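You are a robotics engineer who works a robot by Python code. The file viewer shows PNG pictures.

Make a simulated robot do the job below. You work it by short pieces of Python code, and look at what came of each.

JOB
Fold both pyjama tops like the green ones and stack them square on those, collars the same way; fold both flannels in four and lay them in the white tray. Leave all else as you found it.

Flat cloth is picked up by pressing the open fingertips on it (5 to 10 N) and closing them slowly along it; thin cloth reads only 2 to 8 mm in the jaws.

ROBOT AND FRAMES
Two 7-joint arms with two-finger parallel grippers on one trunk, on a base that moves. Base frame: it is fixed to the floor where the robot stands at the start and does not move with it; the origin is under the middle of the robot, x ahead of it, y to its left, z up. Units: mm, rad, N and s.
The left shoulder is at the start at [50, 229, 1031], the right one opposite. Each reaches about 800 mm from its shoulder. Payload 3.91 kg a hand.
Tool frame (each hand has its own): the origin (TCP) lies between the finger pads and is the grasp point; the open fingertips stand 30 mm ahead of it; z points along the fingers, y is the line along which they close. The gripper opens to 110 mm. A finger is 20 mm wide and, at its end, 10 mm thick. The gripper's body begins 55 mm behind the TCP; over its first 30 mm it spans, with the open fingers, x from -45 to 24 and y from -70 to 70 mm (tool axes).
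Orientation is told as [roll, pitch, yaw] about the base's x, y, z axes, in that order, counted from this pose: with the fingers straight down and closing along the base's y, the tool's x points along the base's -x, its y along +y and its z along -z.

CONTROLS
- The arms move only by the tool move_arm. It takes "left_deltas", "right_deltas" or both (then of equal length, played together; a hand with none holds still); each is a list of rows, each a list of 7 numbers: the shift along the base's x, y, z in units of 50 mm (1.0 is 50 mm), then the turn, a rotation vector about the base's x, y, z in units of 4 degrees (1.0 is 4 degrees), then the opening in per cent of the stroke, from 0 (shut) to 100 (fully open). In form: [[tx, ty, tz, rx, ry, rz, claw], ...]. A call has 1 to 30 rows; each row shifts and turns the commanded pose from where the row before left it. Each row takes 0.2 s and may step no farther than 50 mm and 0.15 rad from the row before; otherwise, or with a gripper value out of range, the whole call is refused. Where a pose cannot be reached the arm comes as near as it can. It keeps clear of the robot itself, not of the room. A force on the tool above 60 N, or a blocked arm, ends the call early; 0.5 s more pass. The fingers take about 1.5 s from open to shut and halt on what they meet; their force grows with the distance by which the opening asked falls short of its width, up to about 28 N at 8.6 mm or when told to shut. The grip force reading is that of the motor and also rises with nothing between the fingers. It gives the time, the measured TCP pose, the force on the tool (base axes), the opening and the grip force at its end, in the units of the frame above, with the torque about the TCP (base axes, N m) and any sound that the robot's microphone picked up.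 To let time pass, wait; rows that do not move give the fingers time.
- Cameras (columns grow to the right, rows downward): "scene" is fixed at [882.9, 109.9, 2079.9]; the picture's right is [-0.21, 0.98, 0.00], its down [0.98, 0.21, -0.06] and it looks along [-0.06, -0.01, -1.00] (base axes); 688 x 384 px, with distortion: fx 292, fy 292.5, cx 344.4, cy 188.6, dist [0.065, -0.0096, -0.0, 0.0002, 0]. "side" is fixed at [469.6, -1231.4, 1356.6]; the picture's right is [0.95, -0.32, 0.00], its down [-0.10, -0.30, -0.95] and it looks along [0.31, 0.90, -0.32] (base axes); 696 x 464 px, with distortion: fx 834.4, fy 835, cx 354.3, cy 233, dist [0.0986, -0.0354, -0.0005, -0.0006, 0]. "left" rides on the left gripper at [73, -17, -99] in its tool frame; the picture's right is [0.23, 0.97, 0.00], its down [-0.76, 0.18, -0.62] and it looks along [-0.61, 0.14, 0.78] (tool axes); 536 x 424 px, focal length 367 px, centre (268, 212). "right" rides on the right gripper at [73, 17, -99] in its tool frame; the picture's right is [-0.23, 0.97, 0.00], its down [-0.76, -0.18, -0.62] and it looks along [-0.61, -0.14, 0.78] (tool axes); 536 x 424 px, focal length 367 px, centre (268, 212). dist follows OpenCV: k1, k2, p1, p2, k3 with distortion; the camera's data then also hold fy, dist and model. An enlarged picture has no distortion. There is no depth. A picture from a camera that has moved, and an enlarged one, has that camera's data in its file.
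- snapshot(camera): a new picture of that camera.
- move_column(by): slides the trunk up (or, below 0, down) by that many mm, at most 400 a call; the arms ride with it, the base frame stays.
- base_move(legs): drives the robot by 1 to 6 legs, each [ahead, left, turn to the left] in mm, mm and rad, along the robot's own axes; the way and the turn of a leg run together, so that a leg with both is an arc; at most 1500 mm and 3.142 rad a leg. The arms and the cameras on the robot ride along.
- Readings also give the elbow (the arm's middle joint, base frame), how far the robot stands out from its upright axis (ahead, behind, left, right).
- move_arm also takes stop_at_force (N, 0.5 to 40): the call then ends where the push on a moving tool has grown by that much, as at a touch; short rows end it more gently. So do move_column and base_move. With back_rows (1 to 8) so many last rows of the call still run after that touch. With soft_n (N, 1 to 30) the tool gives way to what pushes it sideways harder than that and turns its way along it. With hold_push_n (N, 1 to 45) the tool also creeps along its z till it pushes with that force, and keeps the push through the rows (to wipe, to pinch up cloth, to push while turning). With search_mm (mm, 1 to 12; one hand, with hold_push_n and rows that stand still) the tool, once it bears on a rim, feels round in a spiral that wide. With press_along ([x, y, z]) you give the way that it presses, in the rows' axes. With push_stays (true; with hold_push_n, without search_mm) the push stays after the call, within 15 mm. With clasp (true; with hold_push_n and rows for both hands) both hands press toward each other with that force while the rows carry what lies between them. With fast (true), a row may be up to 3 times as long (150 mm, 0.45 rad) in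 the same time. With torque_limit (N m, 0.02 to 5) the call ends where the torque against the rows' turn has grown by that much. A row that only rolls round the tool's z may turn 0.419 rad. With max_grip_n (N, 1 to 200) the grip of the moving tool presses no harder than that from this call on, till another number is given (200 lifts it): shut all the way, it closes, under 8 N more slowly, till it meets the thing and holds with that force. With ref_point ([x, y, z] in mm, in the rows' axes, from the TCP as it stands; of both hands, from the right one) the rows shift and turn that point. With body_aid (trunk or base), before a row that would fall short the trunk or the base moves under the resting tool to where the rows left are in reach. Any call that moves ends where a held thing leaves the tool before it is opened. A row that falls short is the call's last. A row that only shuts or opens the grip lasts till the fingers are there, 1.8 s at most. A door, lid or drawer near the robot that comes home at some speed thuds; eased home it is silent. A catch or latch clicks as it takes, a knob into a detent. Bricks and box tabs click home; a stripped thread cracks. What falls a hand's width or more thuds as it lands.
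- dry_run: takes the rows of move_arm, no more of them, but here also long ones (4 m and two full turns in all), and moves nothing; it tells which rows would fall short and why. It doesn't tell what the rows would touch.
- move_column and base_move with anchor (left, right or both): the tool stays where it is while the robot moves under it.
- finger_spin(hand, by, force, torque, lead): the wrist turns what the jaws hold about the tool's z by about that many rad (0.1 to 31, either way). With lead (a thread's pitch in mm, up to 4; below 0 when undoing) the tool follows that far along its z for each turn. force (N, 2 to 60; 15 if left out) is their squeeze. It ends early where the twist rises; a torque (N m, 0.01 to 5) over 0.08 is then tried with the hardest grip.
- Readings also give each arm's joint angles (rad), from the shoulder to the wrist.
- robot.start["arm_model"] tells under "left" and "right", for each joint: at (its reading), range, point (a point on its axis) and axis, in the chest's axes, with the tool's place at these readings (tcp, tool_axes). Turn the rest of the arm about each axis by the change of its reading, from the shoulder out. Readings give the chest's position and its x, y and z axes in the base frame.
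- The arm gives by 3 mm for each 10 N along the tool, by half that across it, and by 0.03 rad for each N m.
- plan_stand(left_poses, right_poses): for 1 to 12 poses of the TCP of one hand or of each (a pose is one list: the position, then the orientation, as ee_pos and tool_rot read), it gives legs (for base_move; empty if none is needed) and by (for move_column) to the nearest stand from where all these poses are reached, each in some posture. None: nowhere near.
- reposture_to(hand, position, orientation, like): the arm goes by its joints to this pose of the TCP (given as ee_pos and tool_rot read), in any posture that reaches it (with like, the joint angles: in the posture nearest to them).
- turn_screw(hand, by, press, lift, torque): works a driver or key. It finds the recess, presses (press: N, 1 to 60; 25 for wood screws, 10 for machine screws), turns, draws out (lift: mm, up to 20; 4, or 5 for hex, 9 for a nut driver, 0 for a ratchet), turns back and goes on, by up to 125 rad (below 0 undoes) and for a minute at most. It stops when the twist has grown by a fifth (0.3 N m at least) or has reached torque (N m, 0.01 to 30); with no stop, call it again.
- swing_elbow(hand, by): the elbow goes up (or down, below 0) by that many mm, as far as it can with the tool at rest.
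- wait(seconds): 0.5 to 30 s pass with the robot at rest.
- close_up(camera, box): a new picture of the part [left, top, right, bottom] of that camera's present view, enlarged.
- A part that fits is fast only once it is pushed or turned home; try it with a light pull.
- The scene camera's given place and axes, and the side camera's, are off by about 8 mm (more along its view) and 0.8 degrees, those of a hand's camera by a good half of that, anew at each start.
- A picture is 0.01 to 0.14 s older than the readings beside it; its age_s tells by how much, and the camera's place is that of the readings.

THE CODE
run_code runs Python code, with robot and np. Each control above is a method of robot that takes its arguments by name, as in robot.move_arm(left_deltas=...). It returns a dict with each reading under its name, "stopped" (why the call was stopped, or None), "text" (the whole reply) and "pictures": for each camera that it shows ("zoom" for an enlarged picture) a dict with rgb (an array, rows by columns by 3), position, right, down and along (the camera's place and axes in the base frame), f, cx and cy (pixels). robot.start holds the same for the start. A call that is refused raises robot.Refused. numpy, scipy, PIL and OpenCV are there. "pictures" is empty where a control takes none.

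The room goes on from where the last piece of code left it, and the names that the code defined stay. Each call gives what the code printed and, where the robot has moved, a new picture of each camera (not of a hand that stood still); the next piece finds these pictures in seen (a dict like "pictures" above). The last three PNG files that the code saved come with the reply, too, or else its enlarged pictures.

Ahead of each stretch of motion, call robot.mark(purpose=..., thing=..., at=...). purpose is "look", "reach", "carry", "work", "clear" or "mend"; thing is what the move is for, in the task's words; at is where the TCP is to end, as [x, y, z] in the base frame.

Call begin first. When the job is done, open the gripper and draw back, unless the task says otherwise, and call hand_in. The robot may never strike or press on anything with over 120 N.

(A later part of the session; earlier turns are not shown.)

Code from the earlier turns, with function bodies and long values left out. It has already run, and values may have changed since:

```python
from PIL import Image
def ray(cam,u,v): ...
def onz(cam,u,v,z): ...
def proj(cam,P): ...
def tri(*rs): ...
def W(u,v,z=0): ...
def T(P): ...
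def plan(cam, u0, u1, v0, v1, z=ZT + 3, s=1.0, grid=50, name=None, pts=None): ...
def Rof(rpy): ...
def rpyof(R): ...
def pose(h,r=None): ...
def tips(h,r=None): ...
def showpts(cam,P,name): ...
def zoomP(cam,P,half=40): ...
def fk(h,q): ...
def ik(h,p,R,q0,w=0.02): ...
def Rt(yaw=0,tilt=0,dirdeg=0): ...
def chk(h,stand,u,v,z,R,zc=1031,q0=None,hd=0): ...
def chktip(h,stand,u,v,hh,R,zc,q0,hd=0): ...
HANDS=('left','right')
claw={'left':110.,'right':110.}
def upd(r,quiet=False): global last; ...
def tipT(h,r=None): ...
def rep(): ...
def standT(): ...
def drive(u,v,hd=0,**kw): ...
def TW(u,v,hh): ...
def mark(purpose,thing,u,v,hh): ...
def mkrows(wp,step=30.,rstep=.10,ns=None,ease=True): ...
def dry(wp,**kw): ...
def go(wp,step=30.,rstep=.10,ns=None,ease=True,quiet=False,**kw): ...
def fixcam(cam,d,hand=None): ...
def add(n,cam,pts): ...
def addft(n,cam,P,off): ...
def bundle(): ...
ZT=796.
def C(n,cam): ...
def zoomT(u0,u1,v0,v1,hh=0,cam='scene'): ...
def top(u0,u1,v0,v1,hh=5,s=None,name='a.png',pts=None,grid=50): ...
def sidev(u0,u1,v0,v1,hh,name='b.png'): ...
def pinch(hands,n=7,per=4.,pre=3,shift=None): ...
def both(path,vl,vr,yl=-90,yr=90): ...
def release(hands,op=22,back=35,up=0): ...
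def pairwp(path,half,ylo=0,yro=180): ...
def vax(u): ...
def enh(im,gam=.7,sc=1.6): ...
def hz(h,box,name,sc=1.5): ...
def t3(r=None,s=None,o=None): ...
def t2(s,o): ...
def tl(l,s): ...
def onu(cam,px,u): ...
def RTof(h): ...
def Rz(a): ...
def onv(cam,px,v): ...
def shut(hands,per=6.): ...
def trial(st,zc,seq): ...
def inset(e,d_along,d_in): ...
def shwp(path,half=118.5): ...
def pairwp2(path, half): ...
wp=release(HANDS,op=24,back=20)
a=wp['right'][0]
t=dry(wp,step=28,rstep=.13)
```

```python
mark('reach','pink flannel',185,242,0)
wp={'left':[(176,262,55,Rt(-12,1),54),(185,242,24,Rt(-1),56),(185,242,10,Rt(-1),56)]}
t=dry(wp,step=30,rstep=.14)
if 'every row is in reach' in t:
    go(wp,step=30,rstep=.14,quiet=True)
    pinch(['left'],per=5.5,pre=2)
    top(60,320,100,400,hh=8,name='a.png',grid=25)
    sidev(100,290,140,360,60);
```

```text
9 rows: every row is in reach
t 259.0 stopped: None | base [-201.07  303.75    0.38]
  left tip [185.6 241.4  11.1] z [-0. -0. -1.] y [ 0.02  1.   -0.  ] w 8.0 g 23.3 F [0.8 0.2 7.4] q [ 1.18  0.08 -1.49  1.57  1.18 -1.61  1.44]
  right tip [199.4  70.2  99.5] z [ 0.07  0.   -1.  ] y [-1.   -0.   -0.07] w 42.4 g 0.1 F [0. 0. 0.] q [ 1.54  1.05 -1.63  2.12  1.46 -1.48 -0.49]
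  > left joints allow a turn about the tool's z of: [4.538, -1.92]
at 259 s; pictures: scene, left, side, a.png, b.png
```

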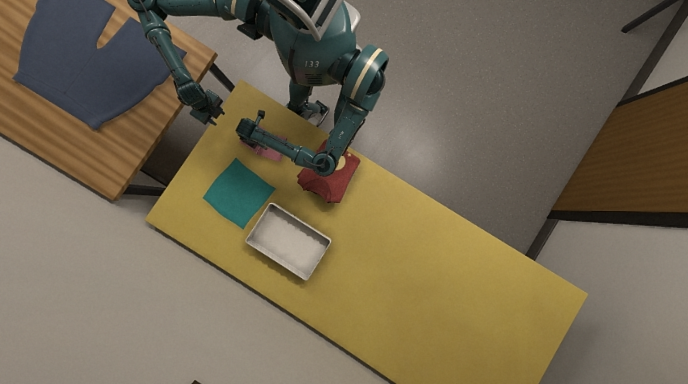

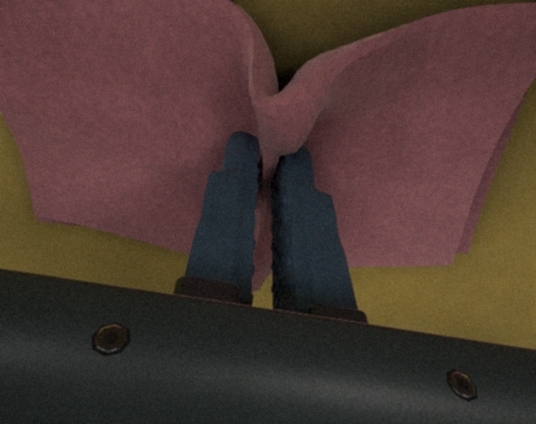

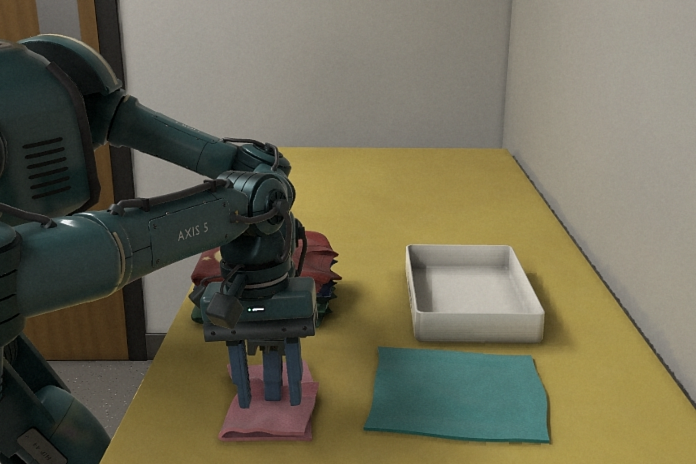

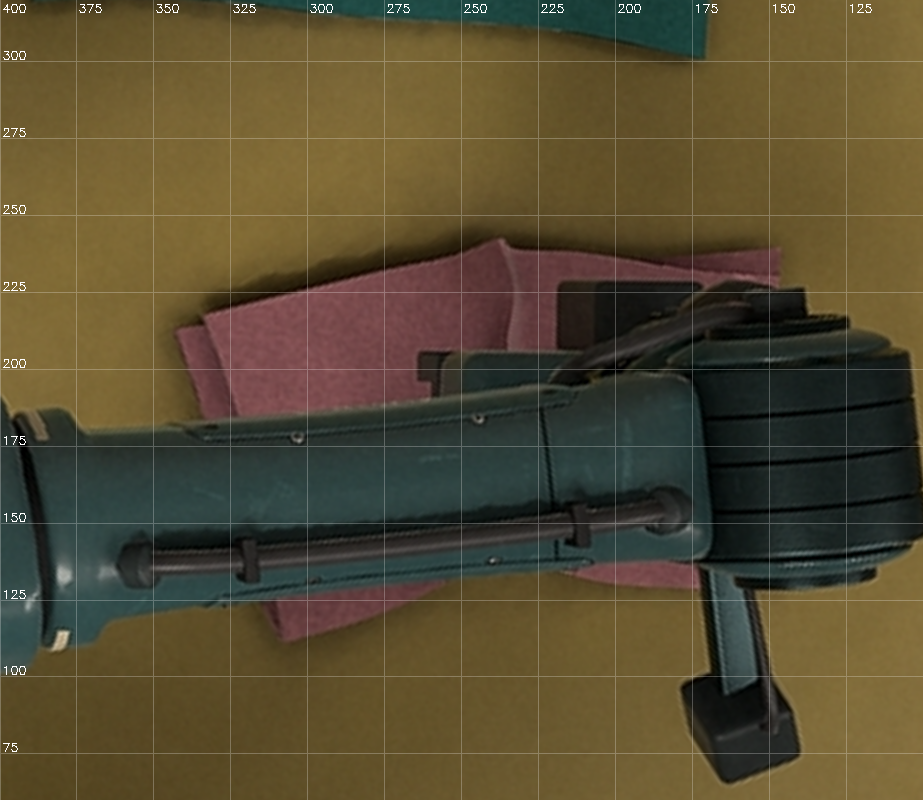

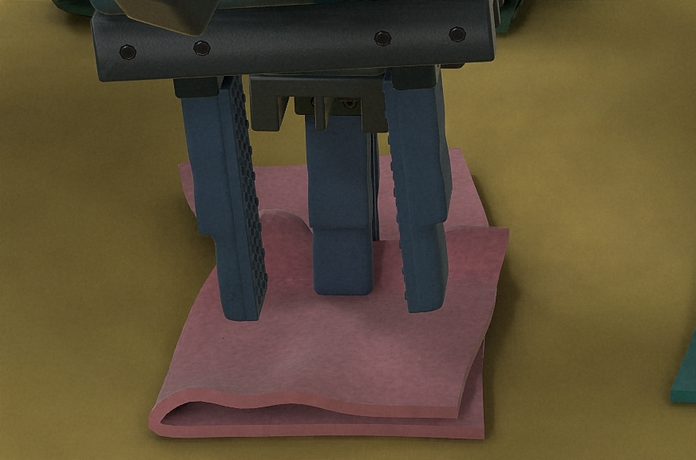

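```python
mark('carry','pink flannel',260,300,125)
wp={'left':[(186,243,50,Rt(-1),None),(205,255,108,Rt(-15,2),None),(260,300,135,Rt(-55,8),None),(320,345,150,Rt(-88,14),None)]}
t=dry(wp,step=22,rstep=.12)
if 'every row is in reach' in t:
    go(wp,step=22,rstep=.12)
    sidev(240,400,280,400,190);
    hz('left',[150,0,400,198],'a.png',1.5)
```

```text
17 rows: every row is in reach
t 263.0 stopped: None | base [-201.07  303.75    0.38]
  left tip [319.5 345.7 146.2] z [ 0.25  0.   -0.97] y [0.97 0.04 0.25] w 6.5 g 18.3 F [-0.   0.1 -0.3] q [ 1.51  0.34 -1.44  1.58  1.28 -1.6  -0.33]
  right tip [199.7  70.1  99.3] z [ 0.07  0.   -1.  ] y [-1.   -0.   -0.07] w 42.4 g 0.0 F [ 0.1 -0.1  0.1] q [ 1.54  1.05 -1.63  2.12  1.46 -1.48 -0.49]
  > left joints allow a turn about the tool's z of: [2.618, -3.491]
at 263 s; pictures: scene, left, side, b.png, a.png
```

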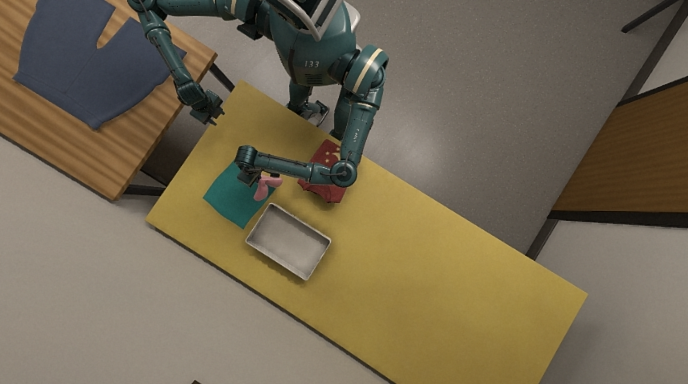

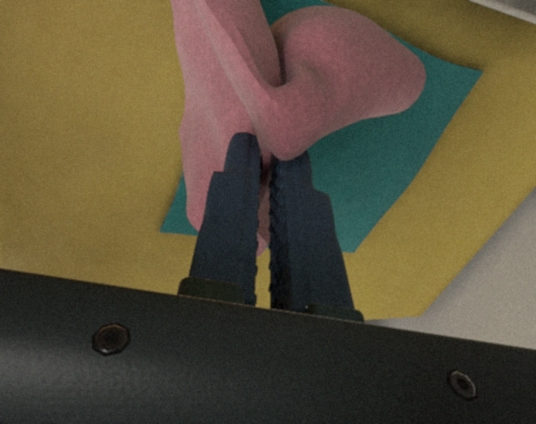

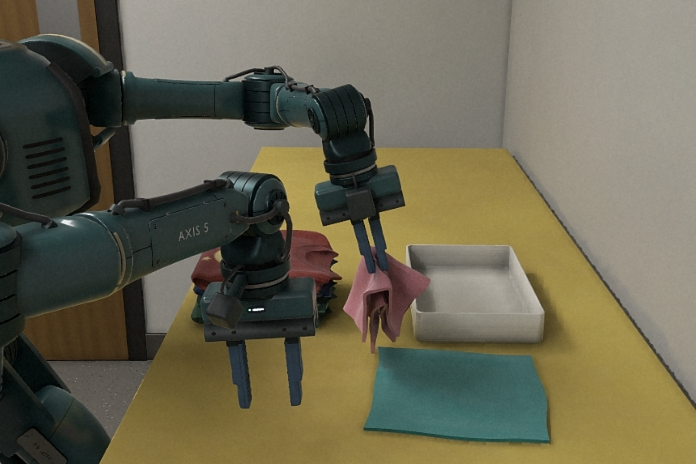

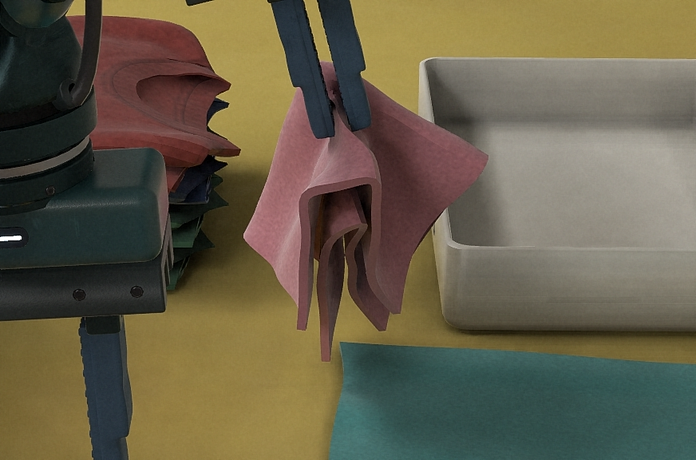

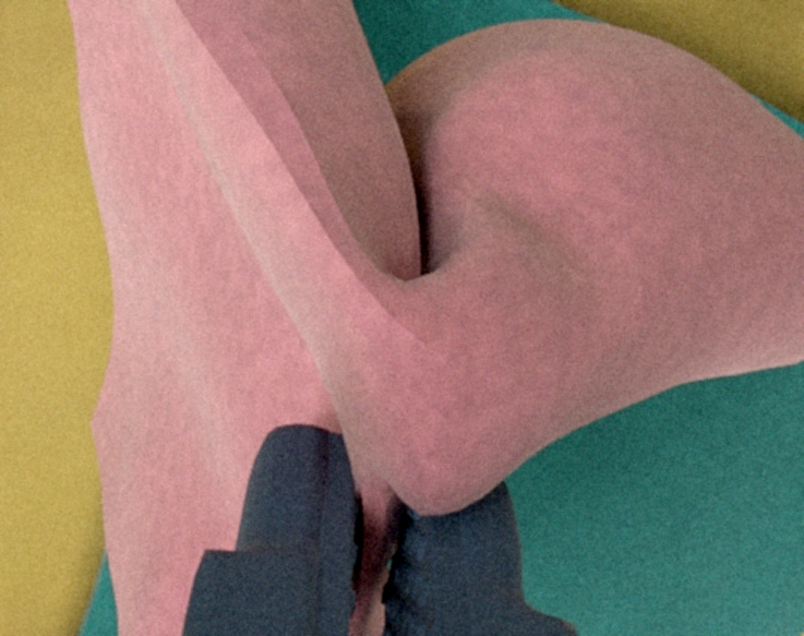

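```python
zs=sidev(240,400,280,400,190)
for k,p,v in (('near in',(326,360),312),('near out',(302,328),312),('far in',(383,328),312),('far out',(398,312),312),('far fold',(488,158),405),('near fold',(246,238),405)): print(k,onv(zs,p,v))
zo=zoomT(230,420,270,440,hh=150);Image.fromarray(enh(zo['rgb'],sc=1.4)).save('a.png')
```

```text
near in [311.89 312.    34.95]
near out [300.   312.    52.09]
far in [339.43 312.    52.61]
far out [346.54 312.    61.28]
far fold [395.11 405.   104.84]
near fold [269.98 405.    58.22]
at 263 s; pictures: b.png, a.png
```

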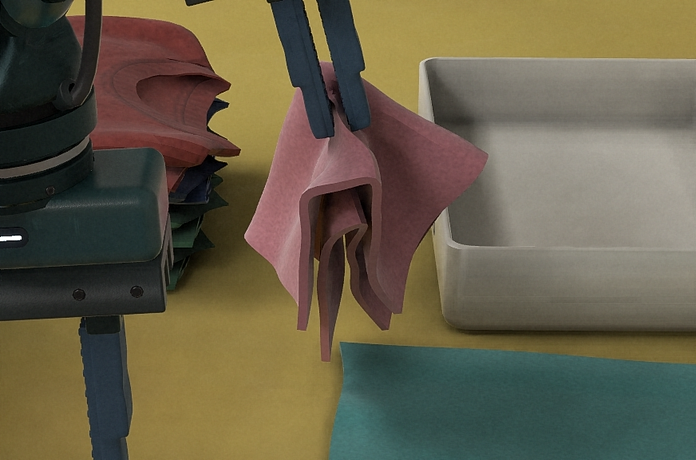

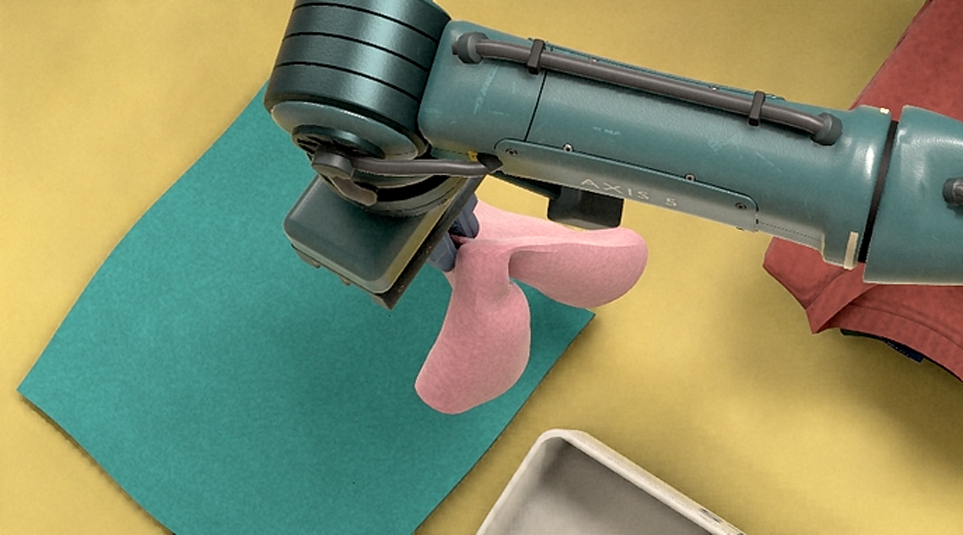

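```python
mark('mend','pink flannel',178,255,14)
wp={'left':[(230,290,138,Rt(-89,6),None),(152,255,121,Rt(-90),None),(160,255,106,None,None),(184,255,88,None,None),(184,255,62,None,None)]}
t=dry(wp,step=16)
if 'every row is in reach' in t:
    go(wp,ns=[3,3,1.5,2,2],quiet=True)
    sidev(70,300,190,330,110,name='a.png')
    rep()
```

```text
18 rows: every row is in reach
t 266.3 stopped: None | base [-201.07  303.75    0.38]
  left tip [184.2 254.6  61.9] z [ 0.  0. -1.] y [ 1. -0.  0.] w 6.3 g 18.3 F [0.4 0.  0.3] q [ 1.34  0.13 -1.52  1.66  1.35 -1.61 -0.06]
  right tip [199.7  70.1  99.3] z [ 0.07  0.   -1.  ] y [-1.   -0.   -0.07] w 42.4 g 0.0 F [-0.3  0.1  0.1] q [ 1.55  1.05 -1.63  2.12  1.46 -1.48 -0.49]
  > left joints allow a turn about the tool's z of: [2.967, -3.142]
at 266 s; pictures: scene, left, side, a.png
```

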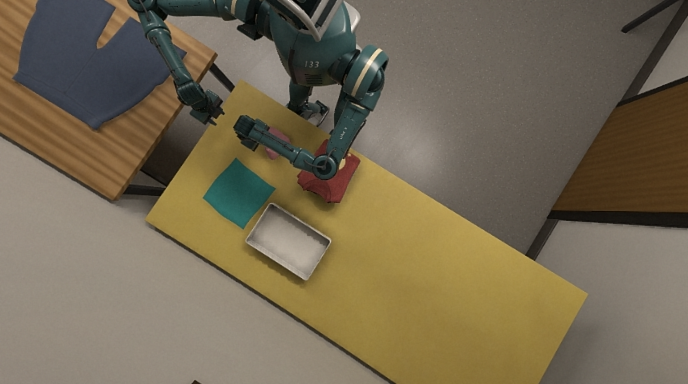

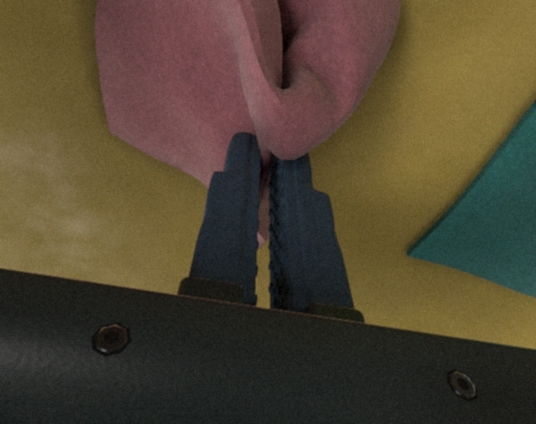

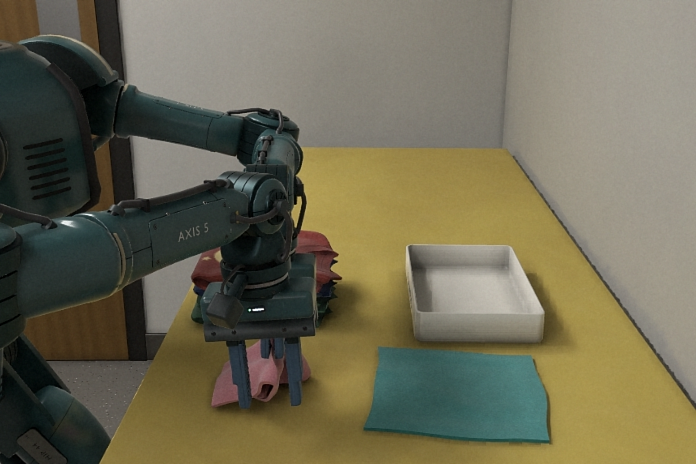

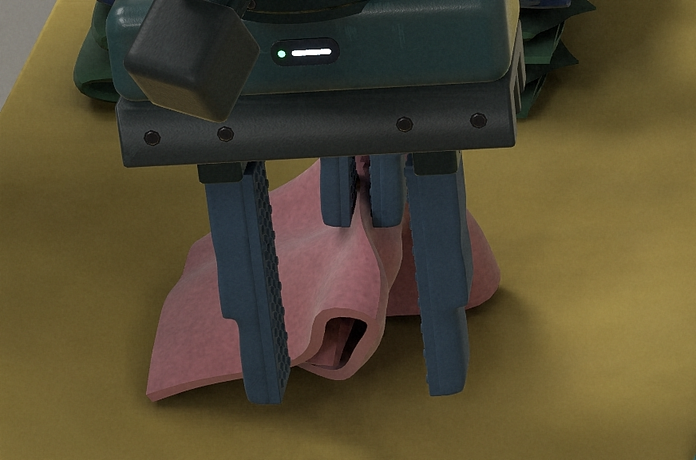

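```python
wp={'left':[(160,262,58,None,None),(130,272,38,None,None),(120,275,22,None,None)],'right':[(200,55,100,None,None),(190,30,100,None,None),(180,10,100,None,None)]}
t=dry(wp,step=14)
if 'every row is in reach' in t:
    go(wp,step=14,quiet=True)
    sidev(0,280,190,340,110,name='a.png')
    top(-20,300,130,430,hh=10,name='b.png',grid=25)
    rep()
```

```text
8 rows: every row is in reach
t 268.3 stopped: None | base [-200.94  303.69    0.38]
  left tip [120.5 274.5  25. ] z [ 0. -0. -1.] y [ 1. -0.  0.] w 6.3 g 18.3 F [ 1.8 -0.8  5.6] q [ 1.26  0.2  -1.61  1.9   1.25 -1.57  0.12]
  right tip [179.7   9.2 100. ] z [ 0.07  0.   -1.  ] y [-1.   -0.   -0.07] w 42.4 g 0.1 F [ 0.1  0.1 -0.1] q [ 1.53  1.26 -1.61  2.17  1.46 -1.46 -0.65]
  > left joints allow a turn about the tool's z of: [3.142, -3.142]
  > right joints allow a turn about the tool's z of: [3.665, -2.269]
at 268 s; pictures: scene, right, left, side, a.png, b.png
```

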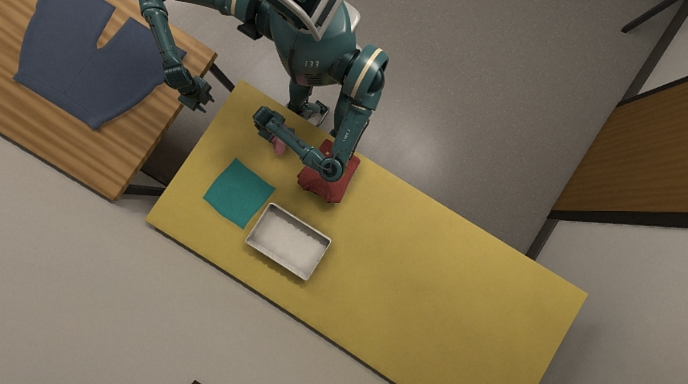

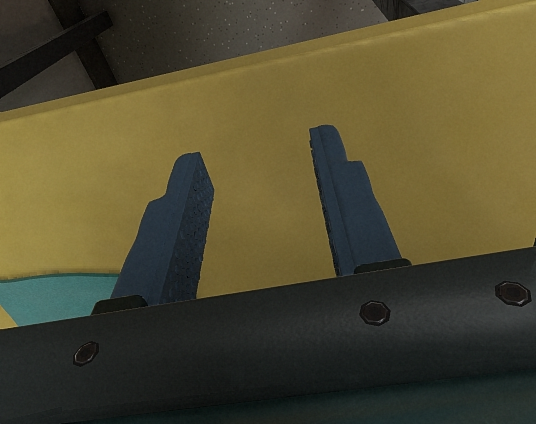

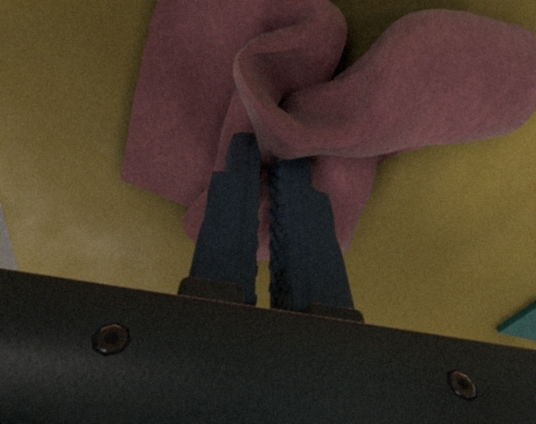

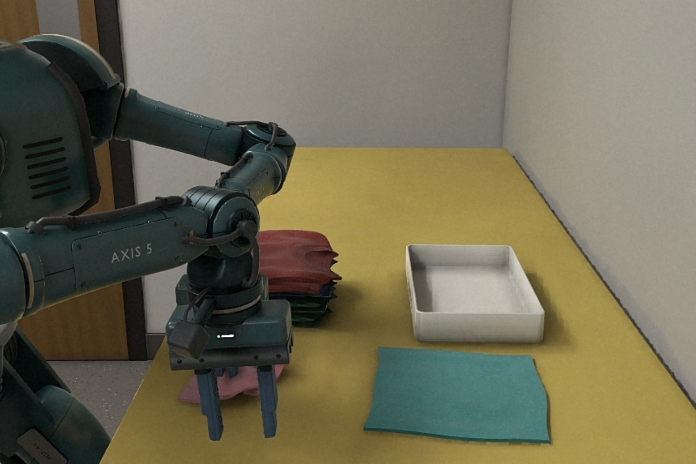

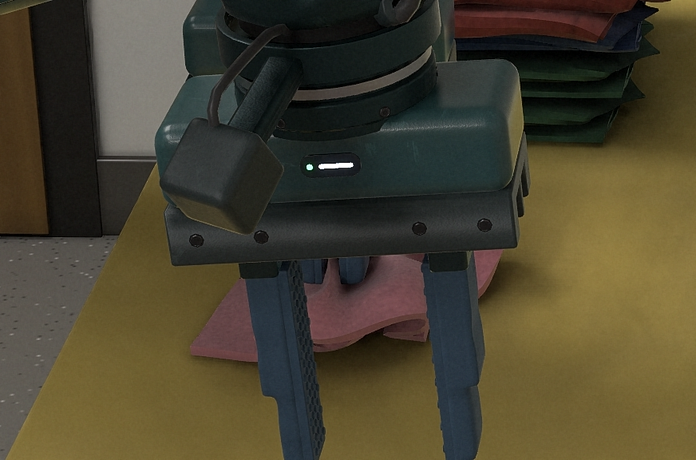

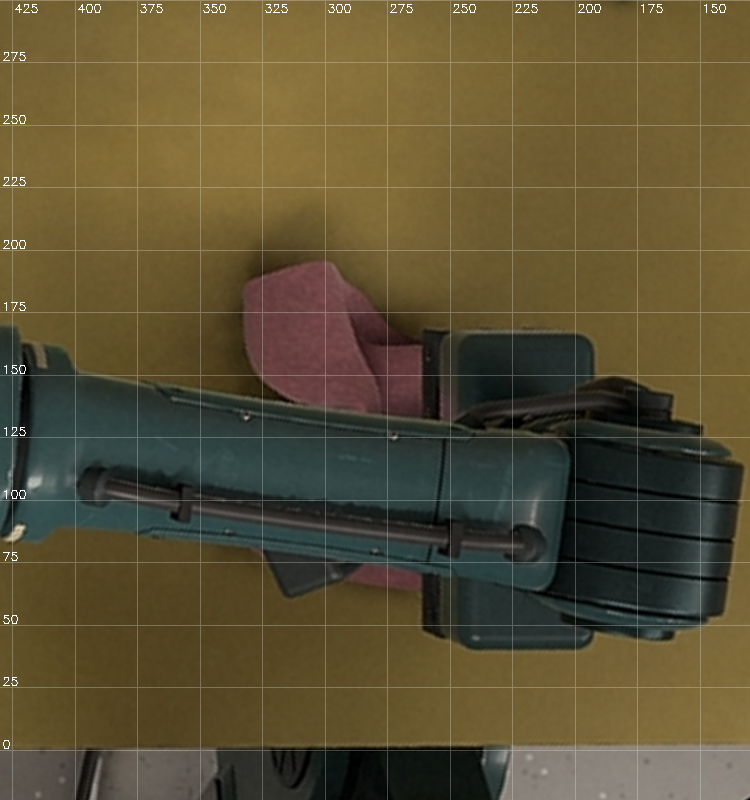

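```python
mark('mend','pink flannel',140,380,130)
r=robot.move_arm(left_deltas=[[0,0,.12,0,0,0,30/1.1]]);claw['left']=30.;upd(r,True)
wp={'left':[(122,285,80,None,34),(150,395,140,None,40)],'right':[(185,40,105,None,None),(190,85,120,None,40)]}
t=dry(wp,step=30)
if 'every row is in reach' in t:
    go(wp,step=30)
    zo=top(0,260,170,400,hh=12,name='a.png',grid=25)
    zs=sidev(30,230,200,350,50,name='b.png')
    P3=dict(seen)
    cl=C('left',robot.snapshot(camera='left')['pictures']['left']);cr=C('right',robot.snapshot(camera='right')['pictures']['right'])
```

```text
8 rows: every row is in reach
t 271.2 stopped: None | base [-201.04  303.66    0.38]
  left tip [150.2 394.3 140.6] z [-0. -0. -1.] y [ 1. -0.  0.] w 38.6 g 0.0 F [-0.   0.1  0.1] q [ 1.42  0.59 -1.35  2.12  1.53 -1.75 -0.07]
  right tip [190.3  85.5 119.7] z [ 0.07 -0.   -1.  ] y [-1.    0.   -0.07] w 39.3 g 0.1 F [ 0.2 -0.  -0.1] q [ 1.58  1.02 -1.6   2.15  1.5  -1.52 -0.42]
  > left joints allow a turn about the tool's z of: [2.793, -2.967]
  > right joints allow a turn about the tool's z of: [3.316, -2.443]
at 271 s; pictures: scene, right, left, side, a.png, b.png
```

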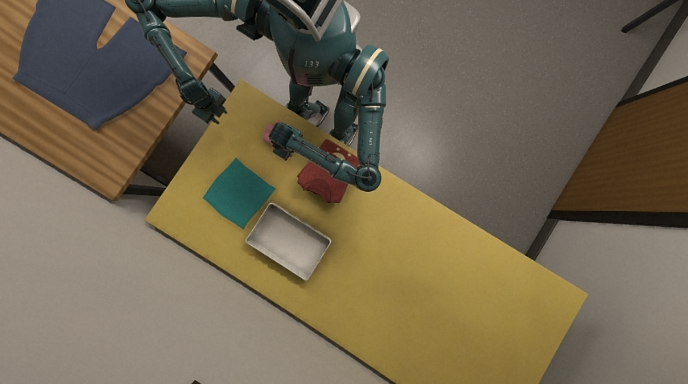

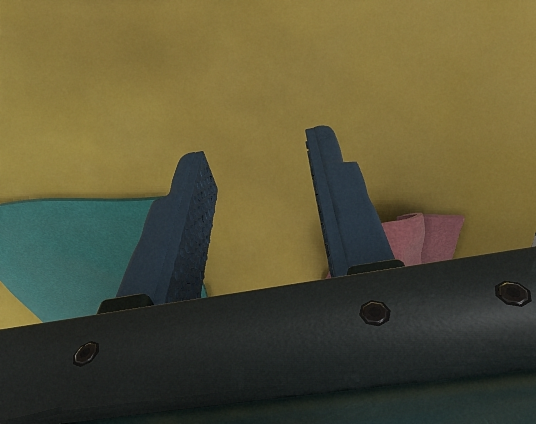

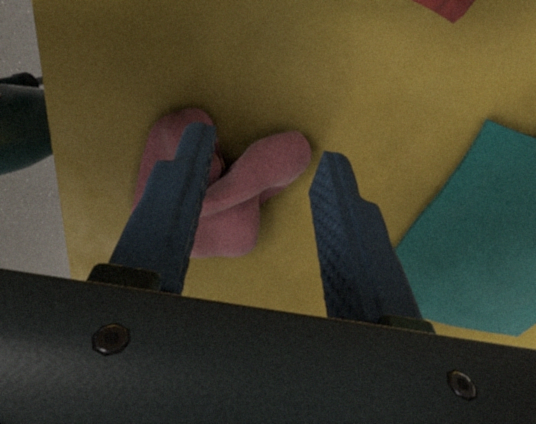

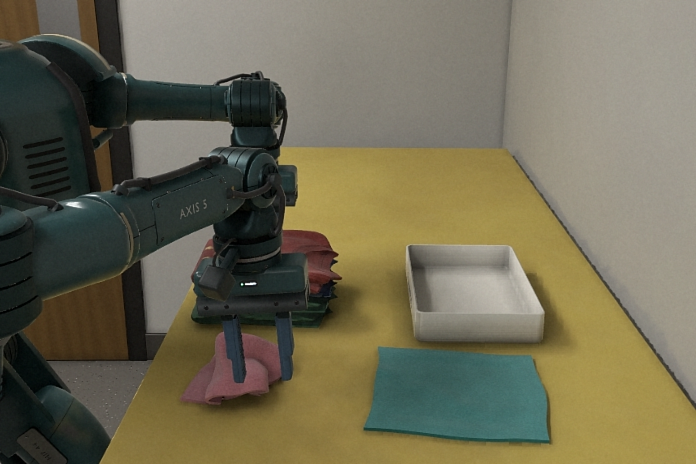

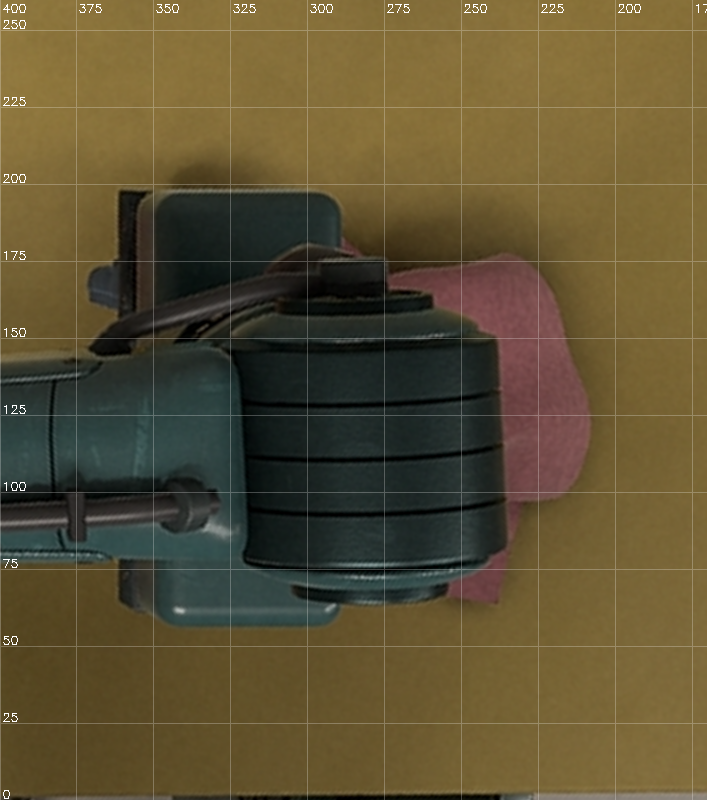

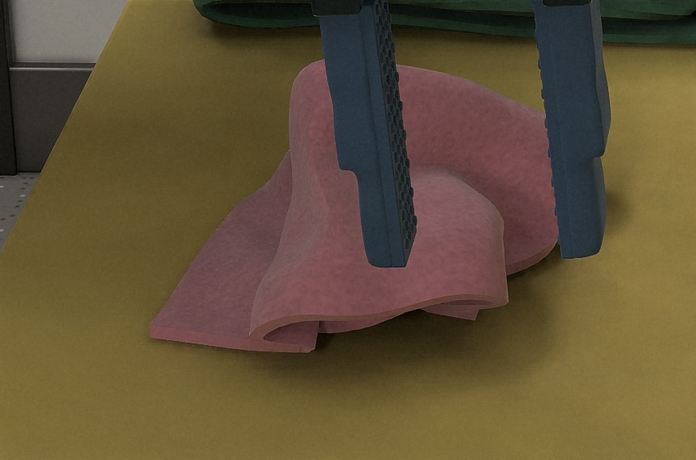

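```python
mark('mend','pink flannel',80,262,0)
wp={'right':[(130,190,100,Rt(45,2),38),(80,260,45,Rt(0),36)],'left':[(200,440,160,None,None),(250,450,170,None,None)]}
t=dry(wp,step=34,rstep=.14)
if 'every row is in reach' in t:
    go(wp,step=34,rstep=.14)
    zs=sidev(30,230,200,350,50,name='b.png')
    zr=hz('right',[120,40,440,293],'a.png',1.8)
```

```text
13 rows: every row is in reach
t 274.1 stopped: None | base [-201.07  303.75    0.38]
  left tip [249.6 450.  170. ] z [ 0. -0. -1.] y [ 1. -0.  0.] w 38.6 g 0.1 F [0.  0.2 0.1] q [ 1.49  0.65 -1.33  1.79  1.55 -1.78 -0.46]
  right tip [ 80.2 260.4  45.8] z [ 0. -0. -1.] y [-0.  1. -0.] w 36.5 g 0.0 F [0.1 0.1 0.1] q [ 1.35  0.42 -1.67  2.22  1.3  -1.55  1.82]
  > left joints allow a turn about the tool's z of: [2.443, -3.491]
  > right joints allow a turn about the tool's z of: [1.222, -4.887]
at 274 s; pictures: scene, right, left, side, b.png, a.png
```

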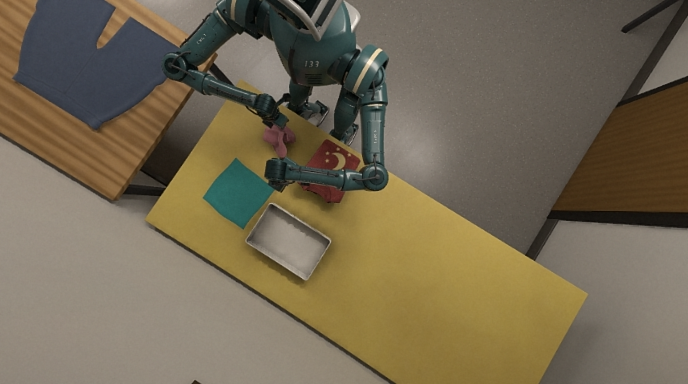

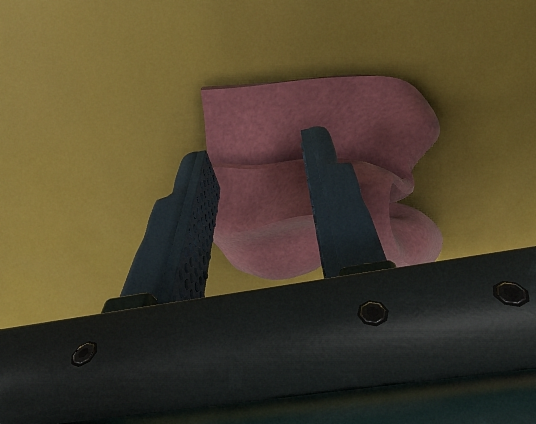

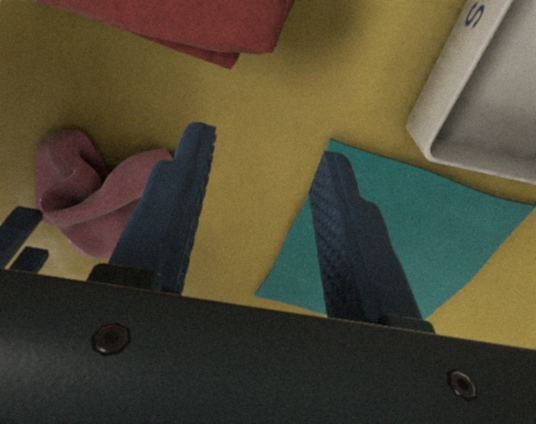

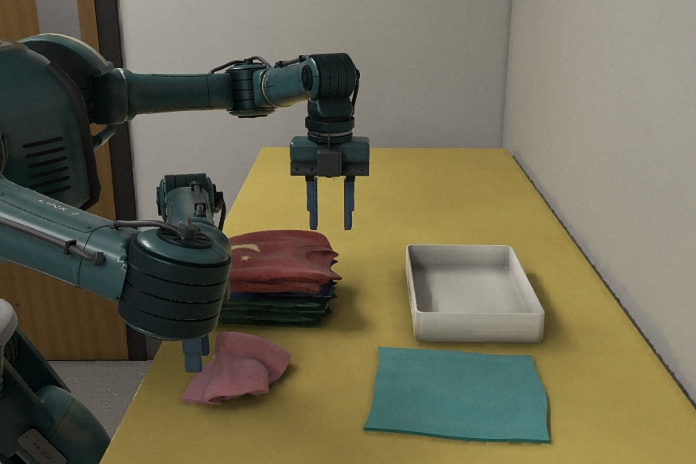

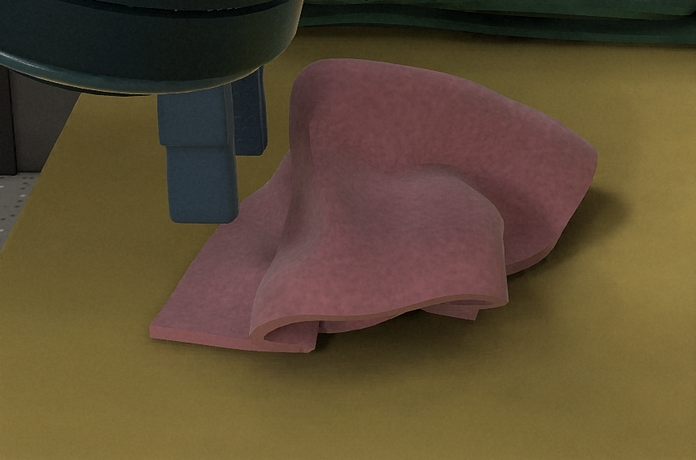

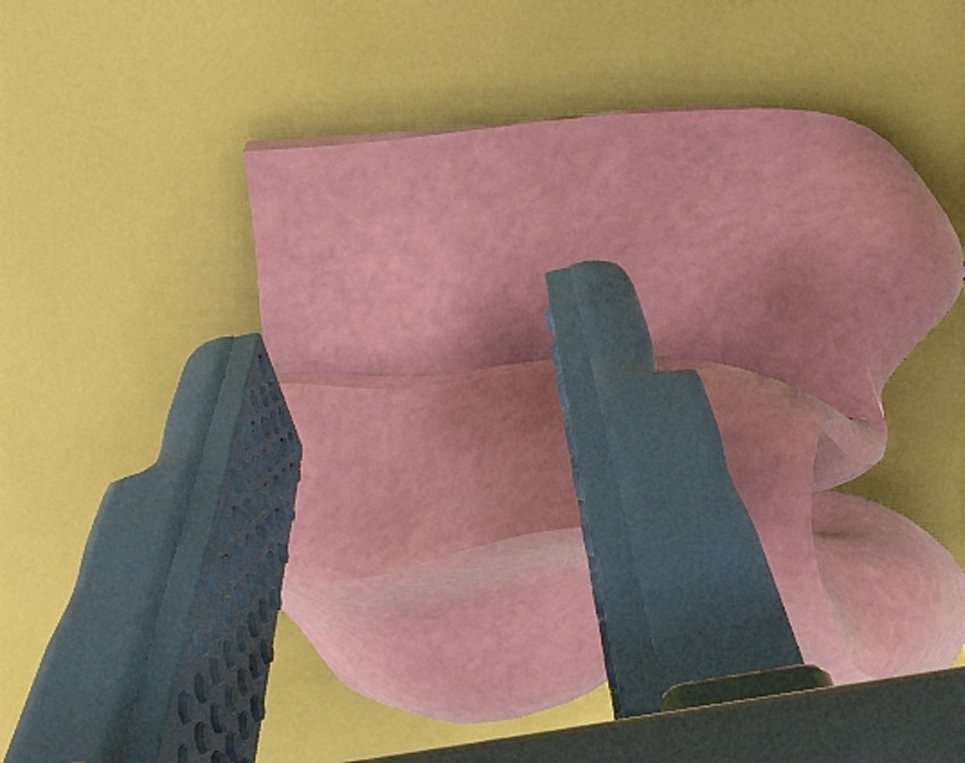

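```python
c0=T(onz(zr,246/1.8,150/1.8,ZT+6));c1=T(onz(zr,570/1.8,122/1.8,ZT+12));c2=T(onz(zr,262/1.8,335/1.8,ZT+6));print(c0,c1,c2)
g=(c0[0]+15,c0[1]+26)
go({'right':[(g[0],g[1],9,Rt(-4),34)]},quiet=True,step=14)
pinch(['right'],n=7,per=5,pre=2)
hz('right',[120,40,440,293],'a.png',1.6);
```

```text
[ 63.44 235.42 802.  ] [ 68.29 285.91 808.  ] [ 95.61 227.22 802.  ]
t 278.5 stopped: None | base [-201.07  303.75    0.38]
  left tip [249.3 450.  170. ] z [ 0. -0. -1.] y [ 1. -0.  0.] w 38.6 g 0.0 F [0.2 0.4 0. ] q [ 1.49  0.65 -1.33  1.79  1.55 -1.78 -0.46]
  right tip [ 78.4 261.3   6.6] z [-0.  0. -1.] y [0.07 1.   0.  ] w 3.8 g 27.3 F [ 0.1 -0.5  5.5] q [ 1.26  0.42 -1.73  2.17  1.18 -1.5   1.87]
  > right joints allow a turn about the tool's z of: [1.396, -5.061]
at 279 s; pictures: scene, right, side, a.png
```

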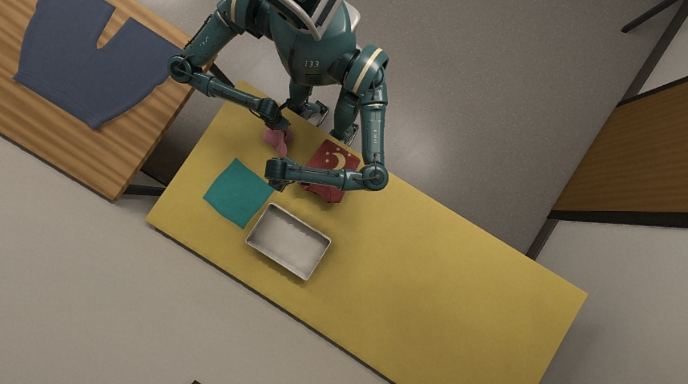

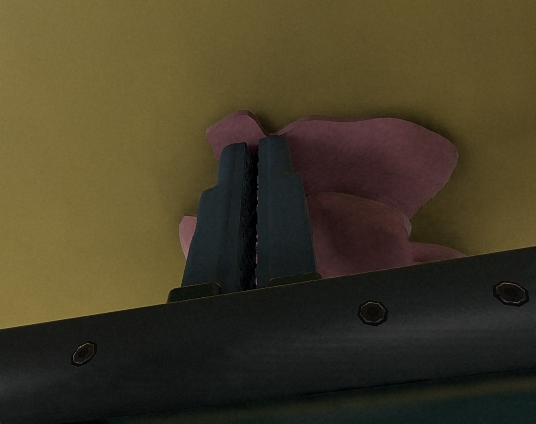

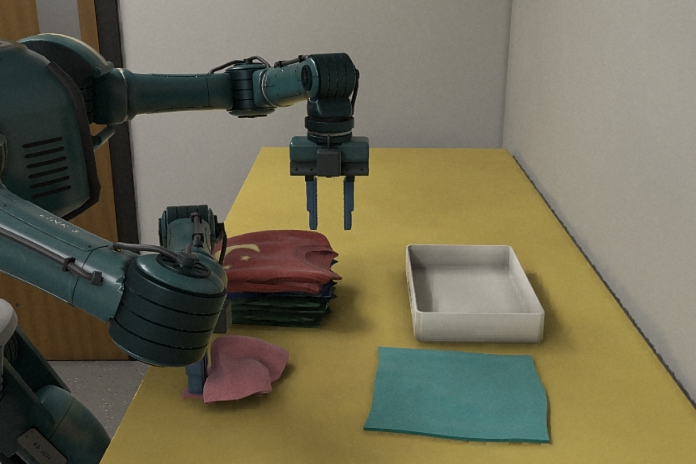

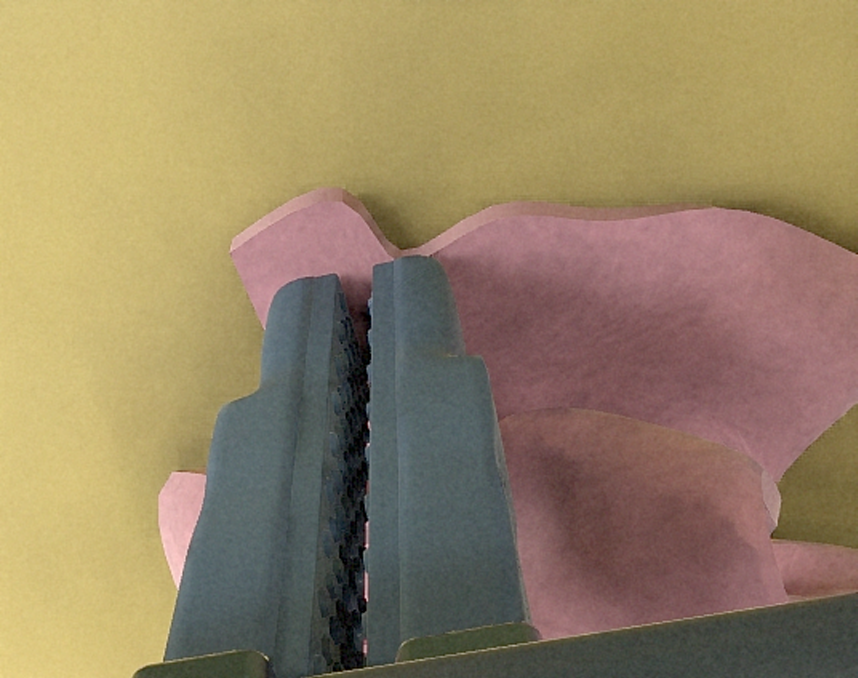

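```python
mark('mend','pink flannel',210,190,310)
wp={'right':[(90,255,70,None,None),(140,225,200,Rt(10,4),None),(210,190,310,Rt(40,12),None)]}
t=dry(wp,step=28)
if 'every row is in reach' in t:
    go(wp,step=28)
    upd(robot.wait(seconds=.8),True)
    zs=sidev(90,330,130,290,330,name='b.png')
    zo=zoomT(90,330,100,300,hh=300);Image.fromarray(enh(zo['rgb'],sc=1.4)).save('a.png')
    cl=C('left',robot.snapshot(camera='left')['pictures']['left']);Image.fromarray(enh(cl['rgb'],sc=1.5)).save('c.png')
```

```text
14 rows: every row is in reach
t 281.7 stopped: None | base [-201.07  303.75    0.38]
  left tip [249.6 450.  169.8] z [ 0. -0. -1.] y [ 1. -0.  0.] w 38.6 g 0.1 F [0.2 0.1 0.5] q [ 1.49  0.65 -1.33  1.79  1.55 -1.78 -0.46]
  right tip [210.3 189.7 308.5] z [ 0.21 -0.   -0.98] y [-0.63  0.77 -0.13] w 3.4 g 27.8 F [-0.2  0.5 -0.7] q [ 1.95  0.63 -1.4   1.93  1.79 -1.77  0.65]
  > right joints allow a turn about the tool's z of: [2.443, -3.665]
at 283 s; pictures: scene, right, side, b.png, a.png, c.png
```

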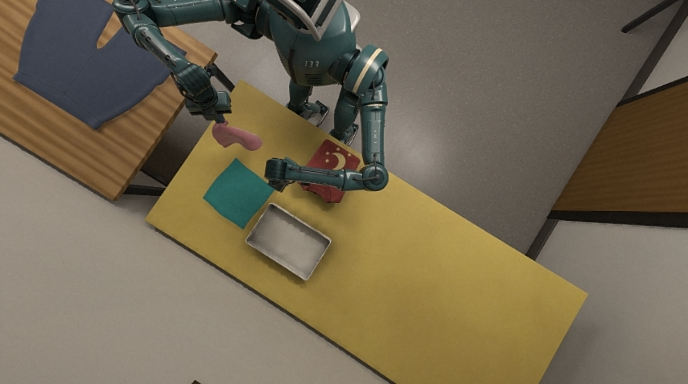

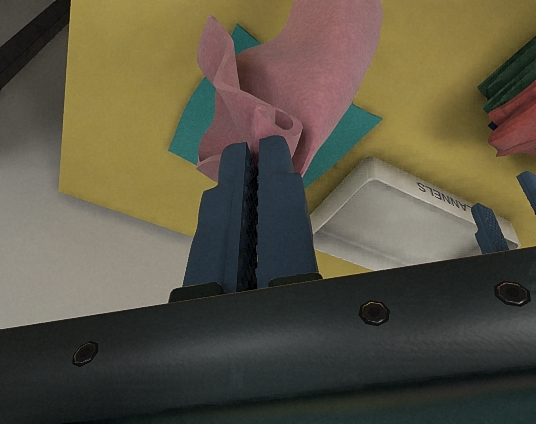

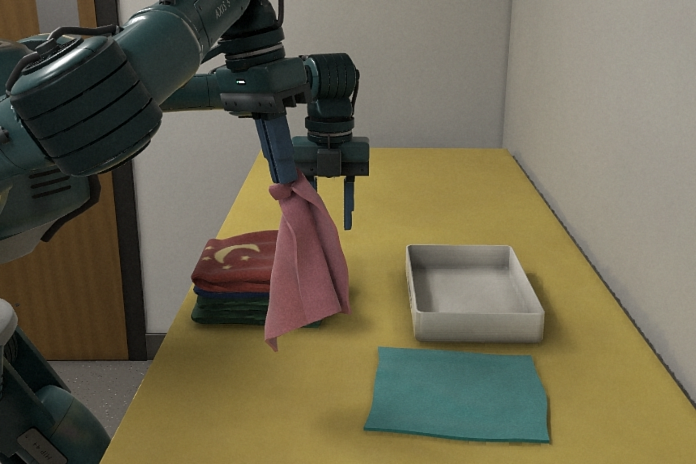

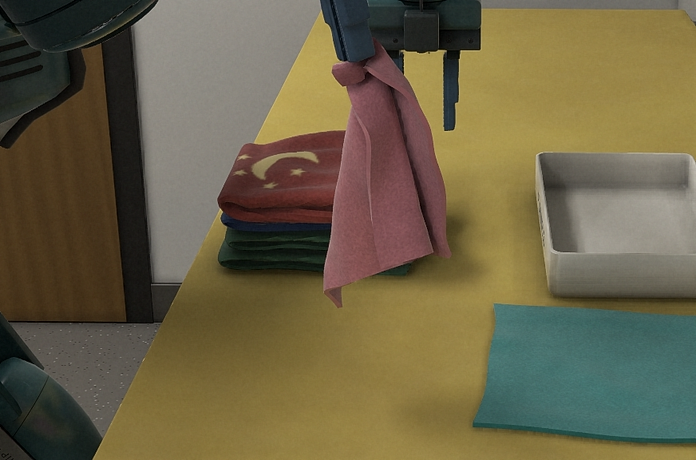

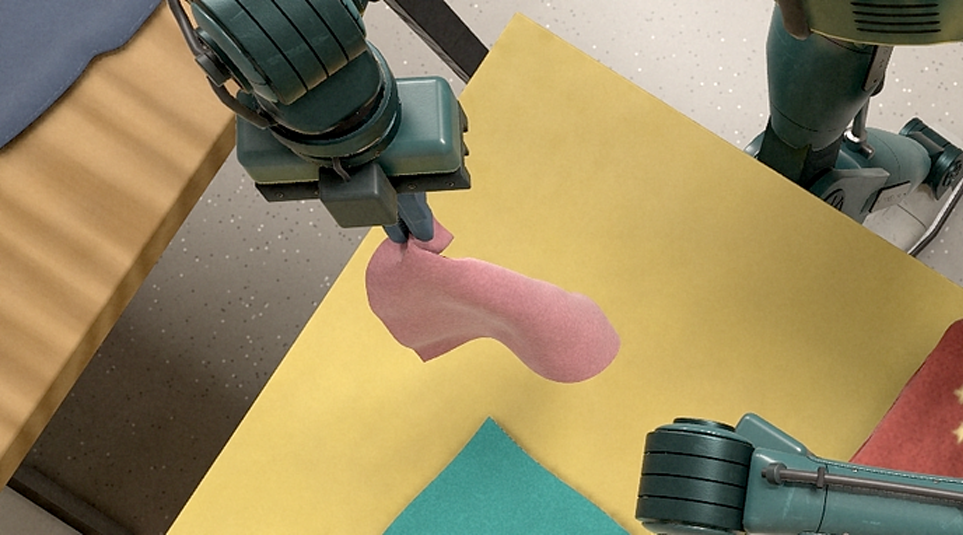

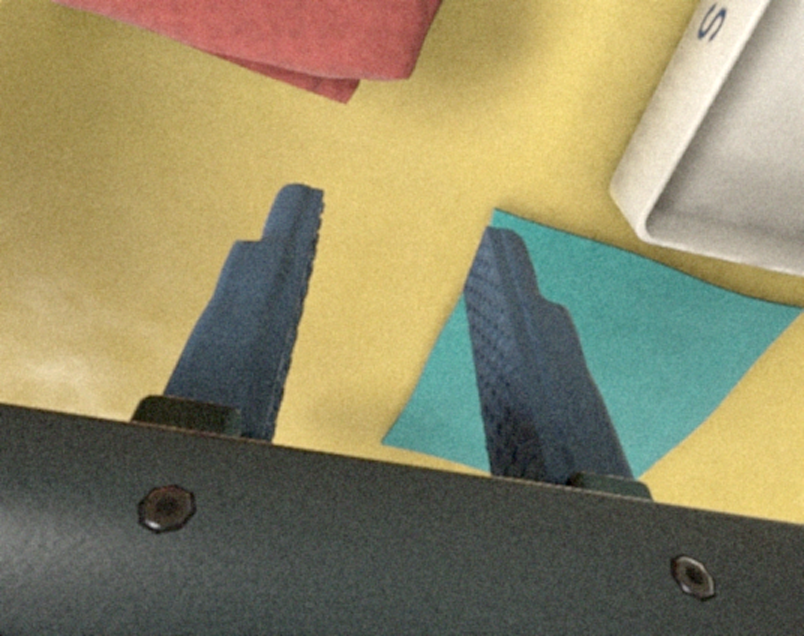

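```python
zs=C('side',robot.close_up(camera='side',box=[160,160,460,360])['pictures']['zoom']);Image.fromarray(enh(zs['rgb'][:,200:480],sc=2.4)).save('b.png')
zo=C('scene',robot.close_up(camera='scene',box=[180,100,294,164])['pictures']['zoom']);Image.fromarray(enh(zo['rgb'],sc=1.6)).save('a.png')
zr=hz('right',[170,0,410,190],'c.png',1.8)
```

```text
at 284 s; pictures: b.png, a.png, c.png
```

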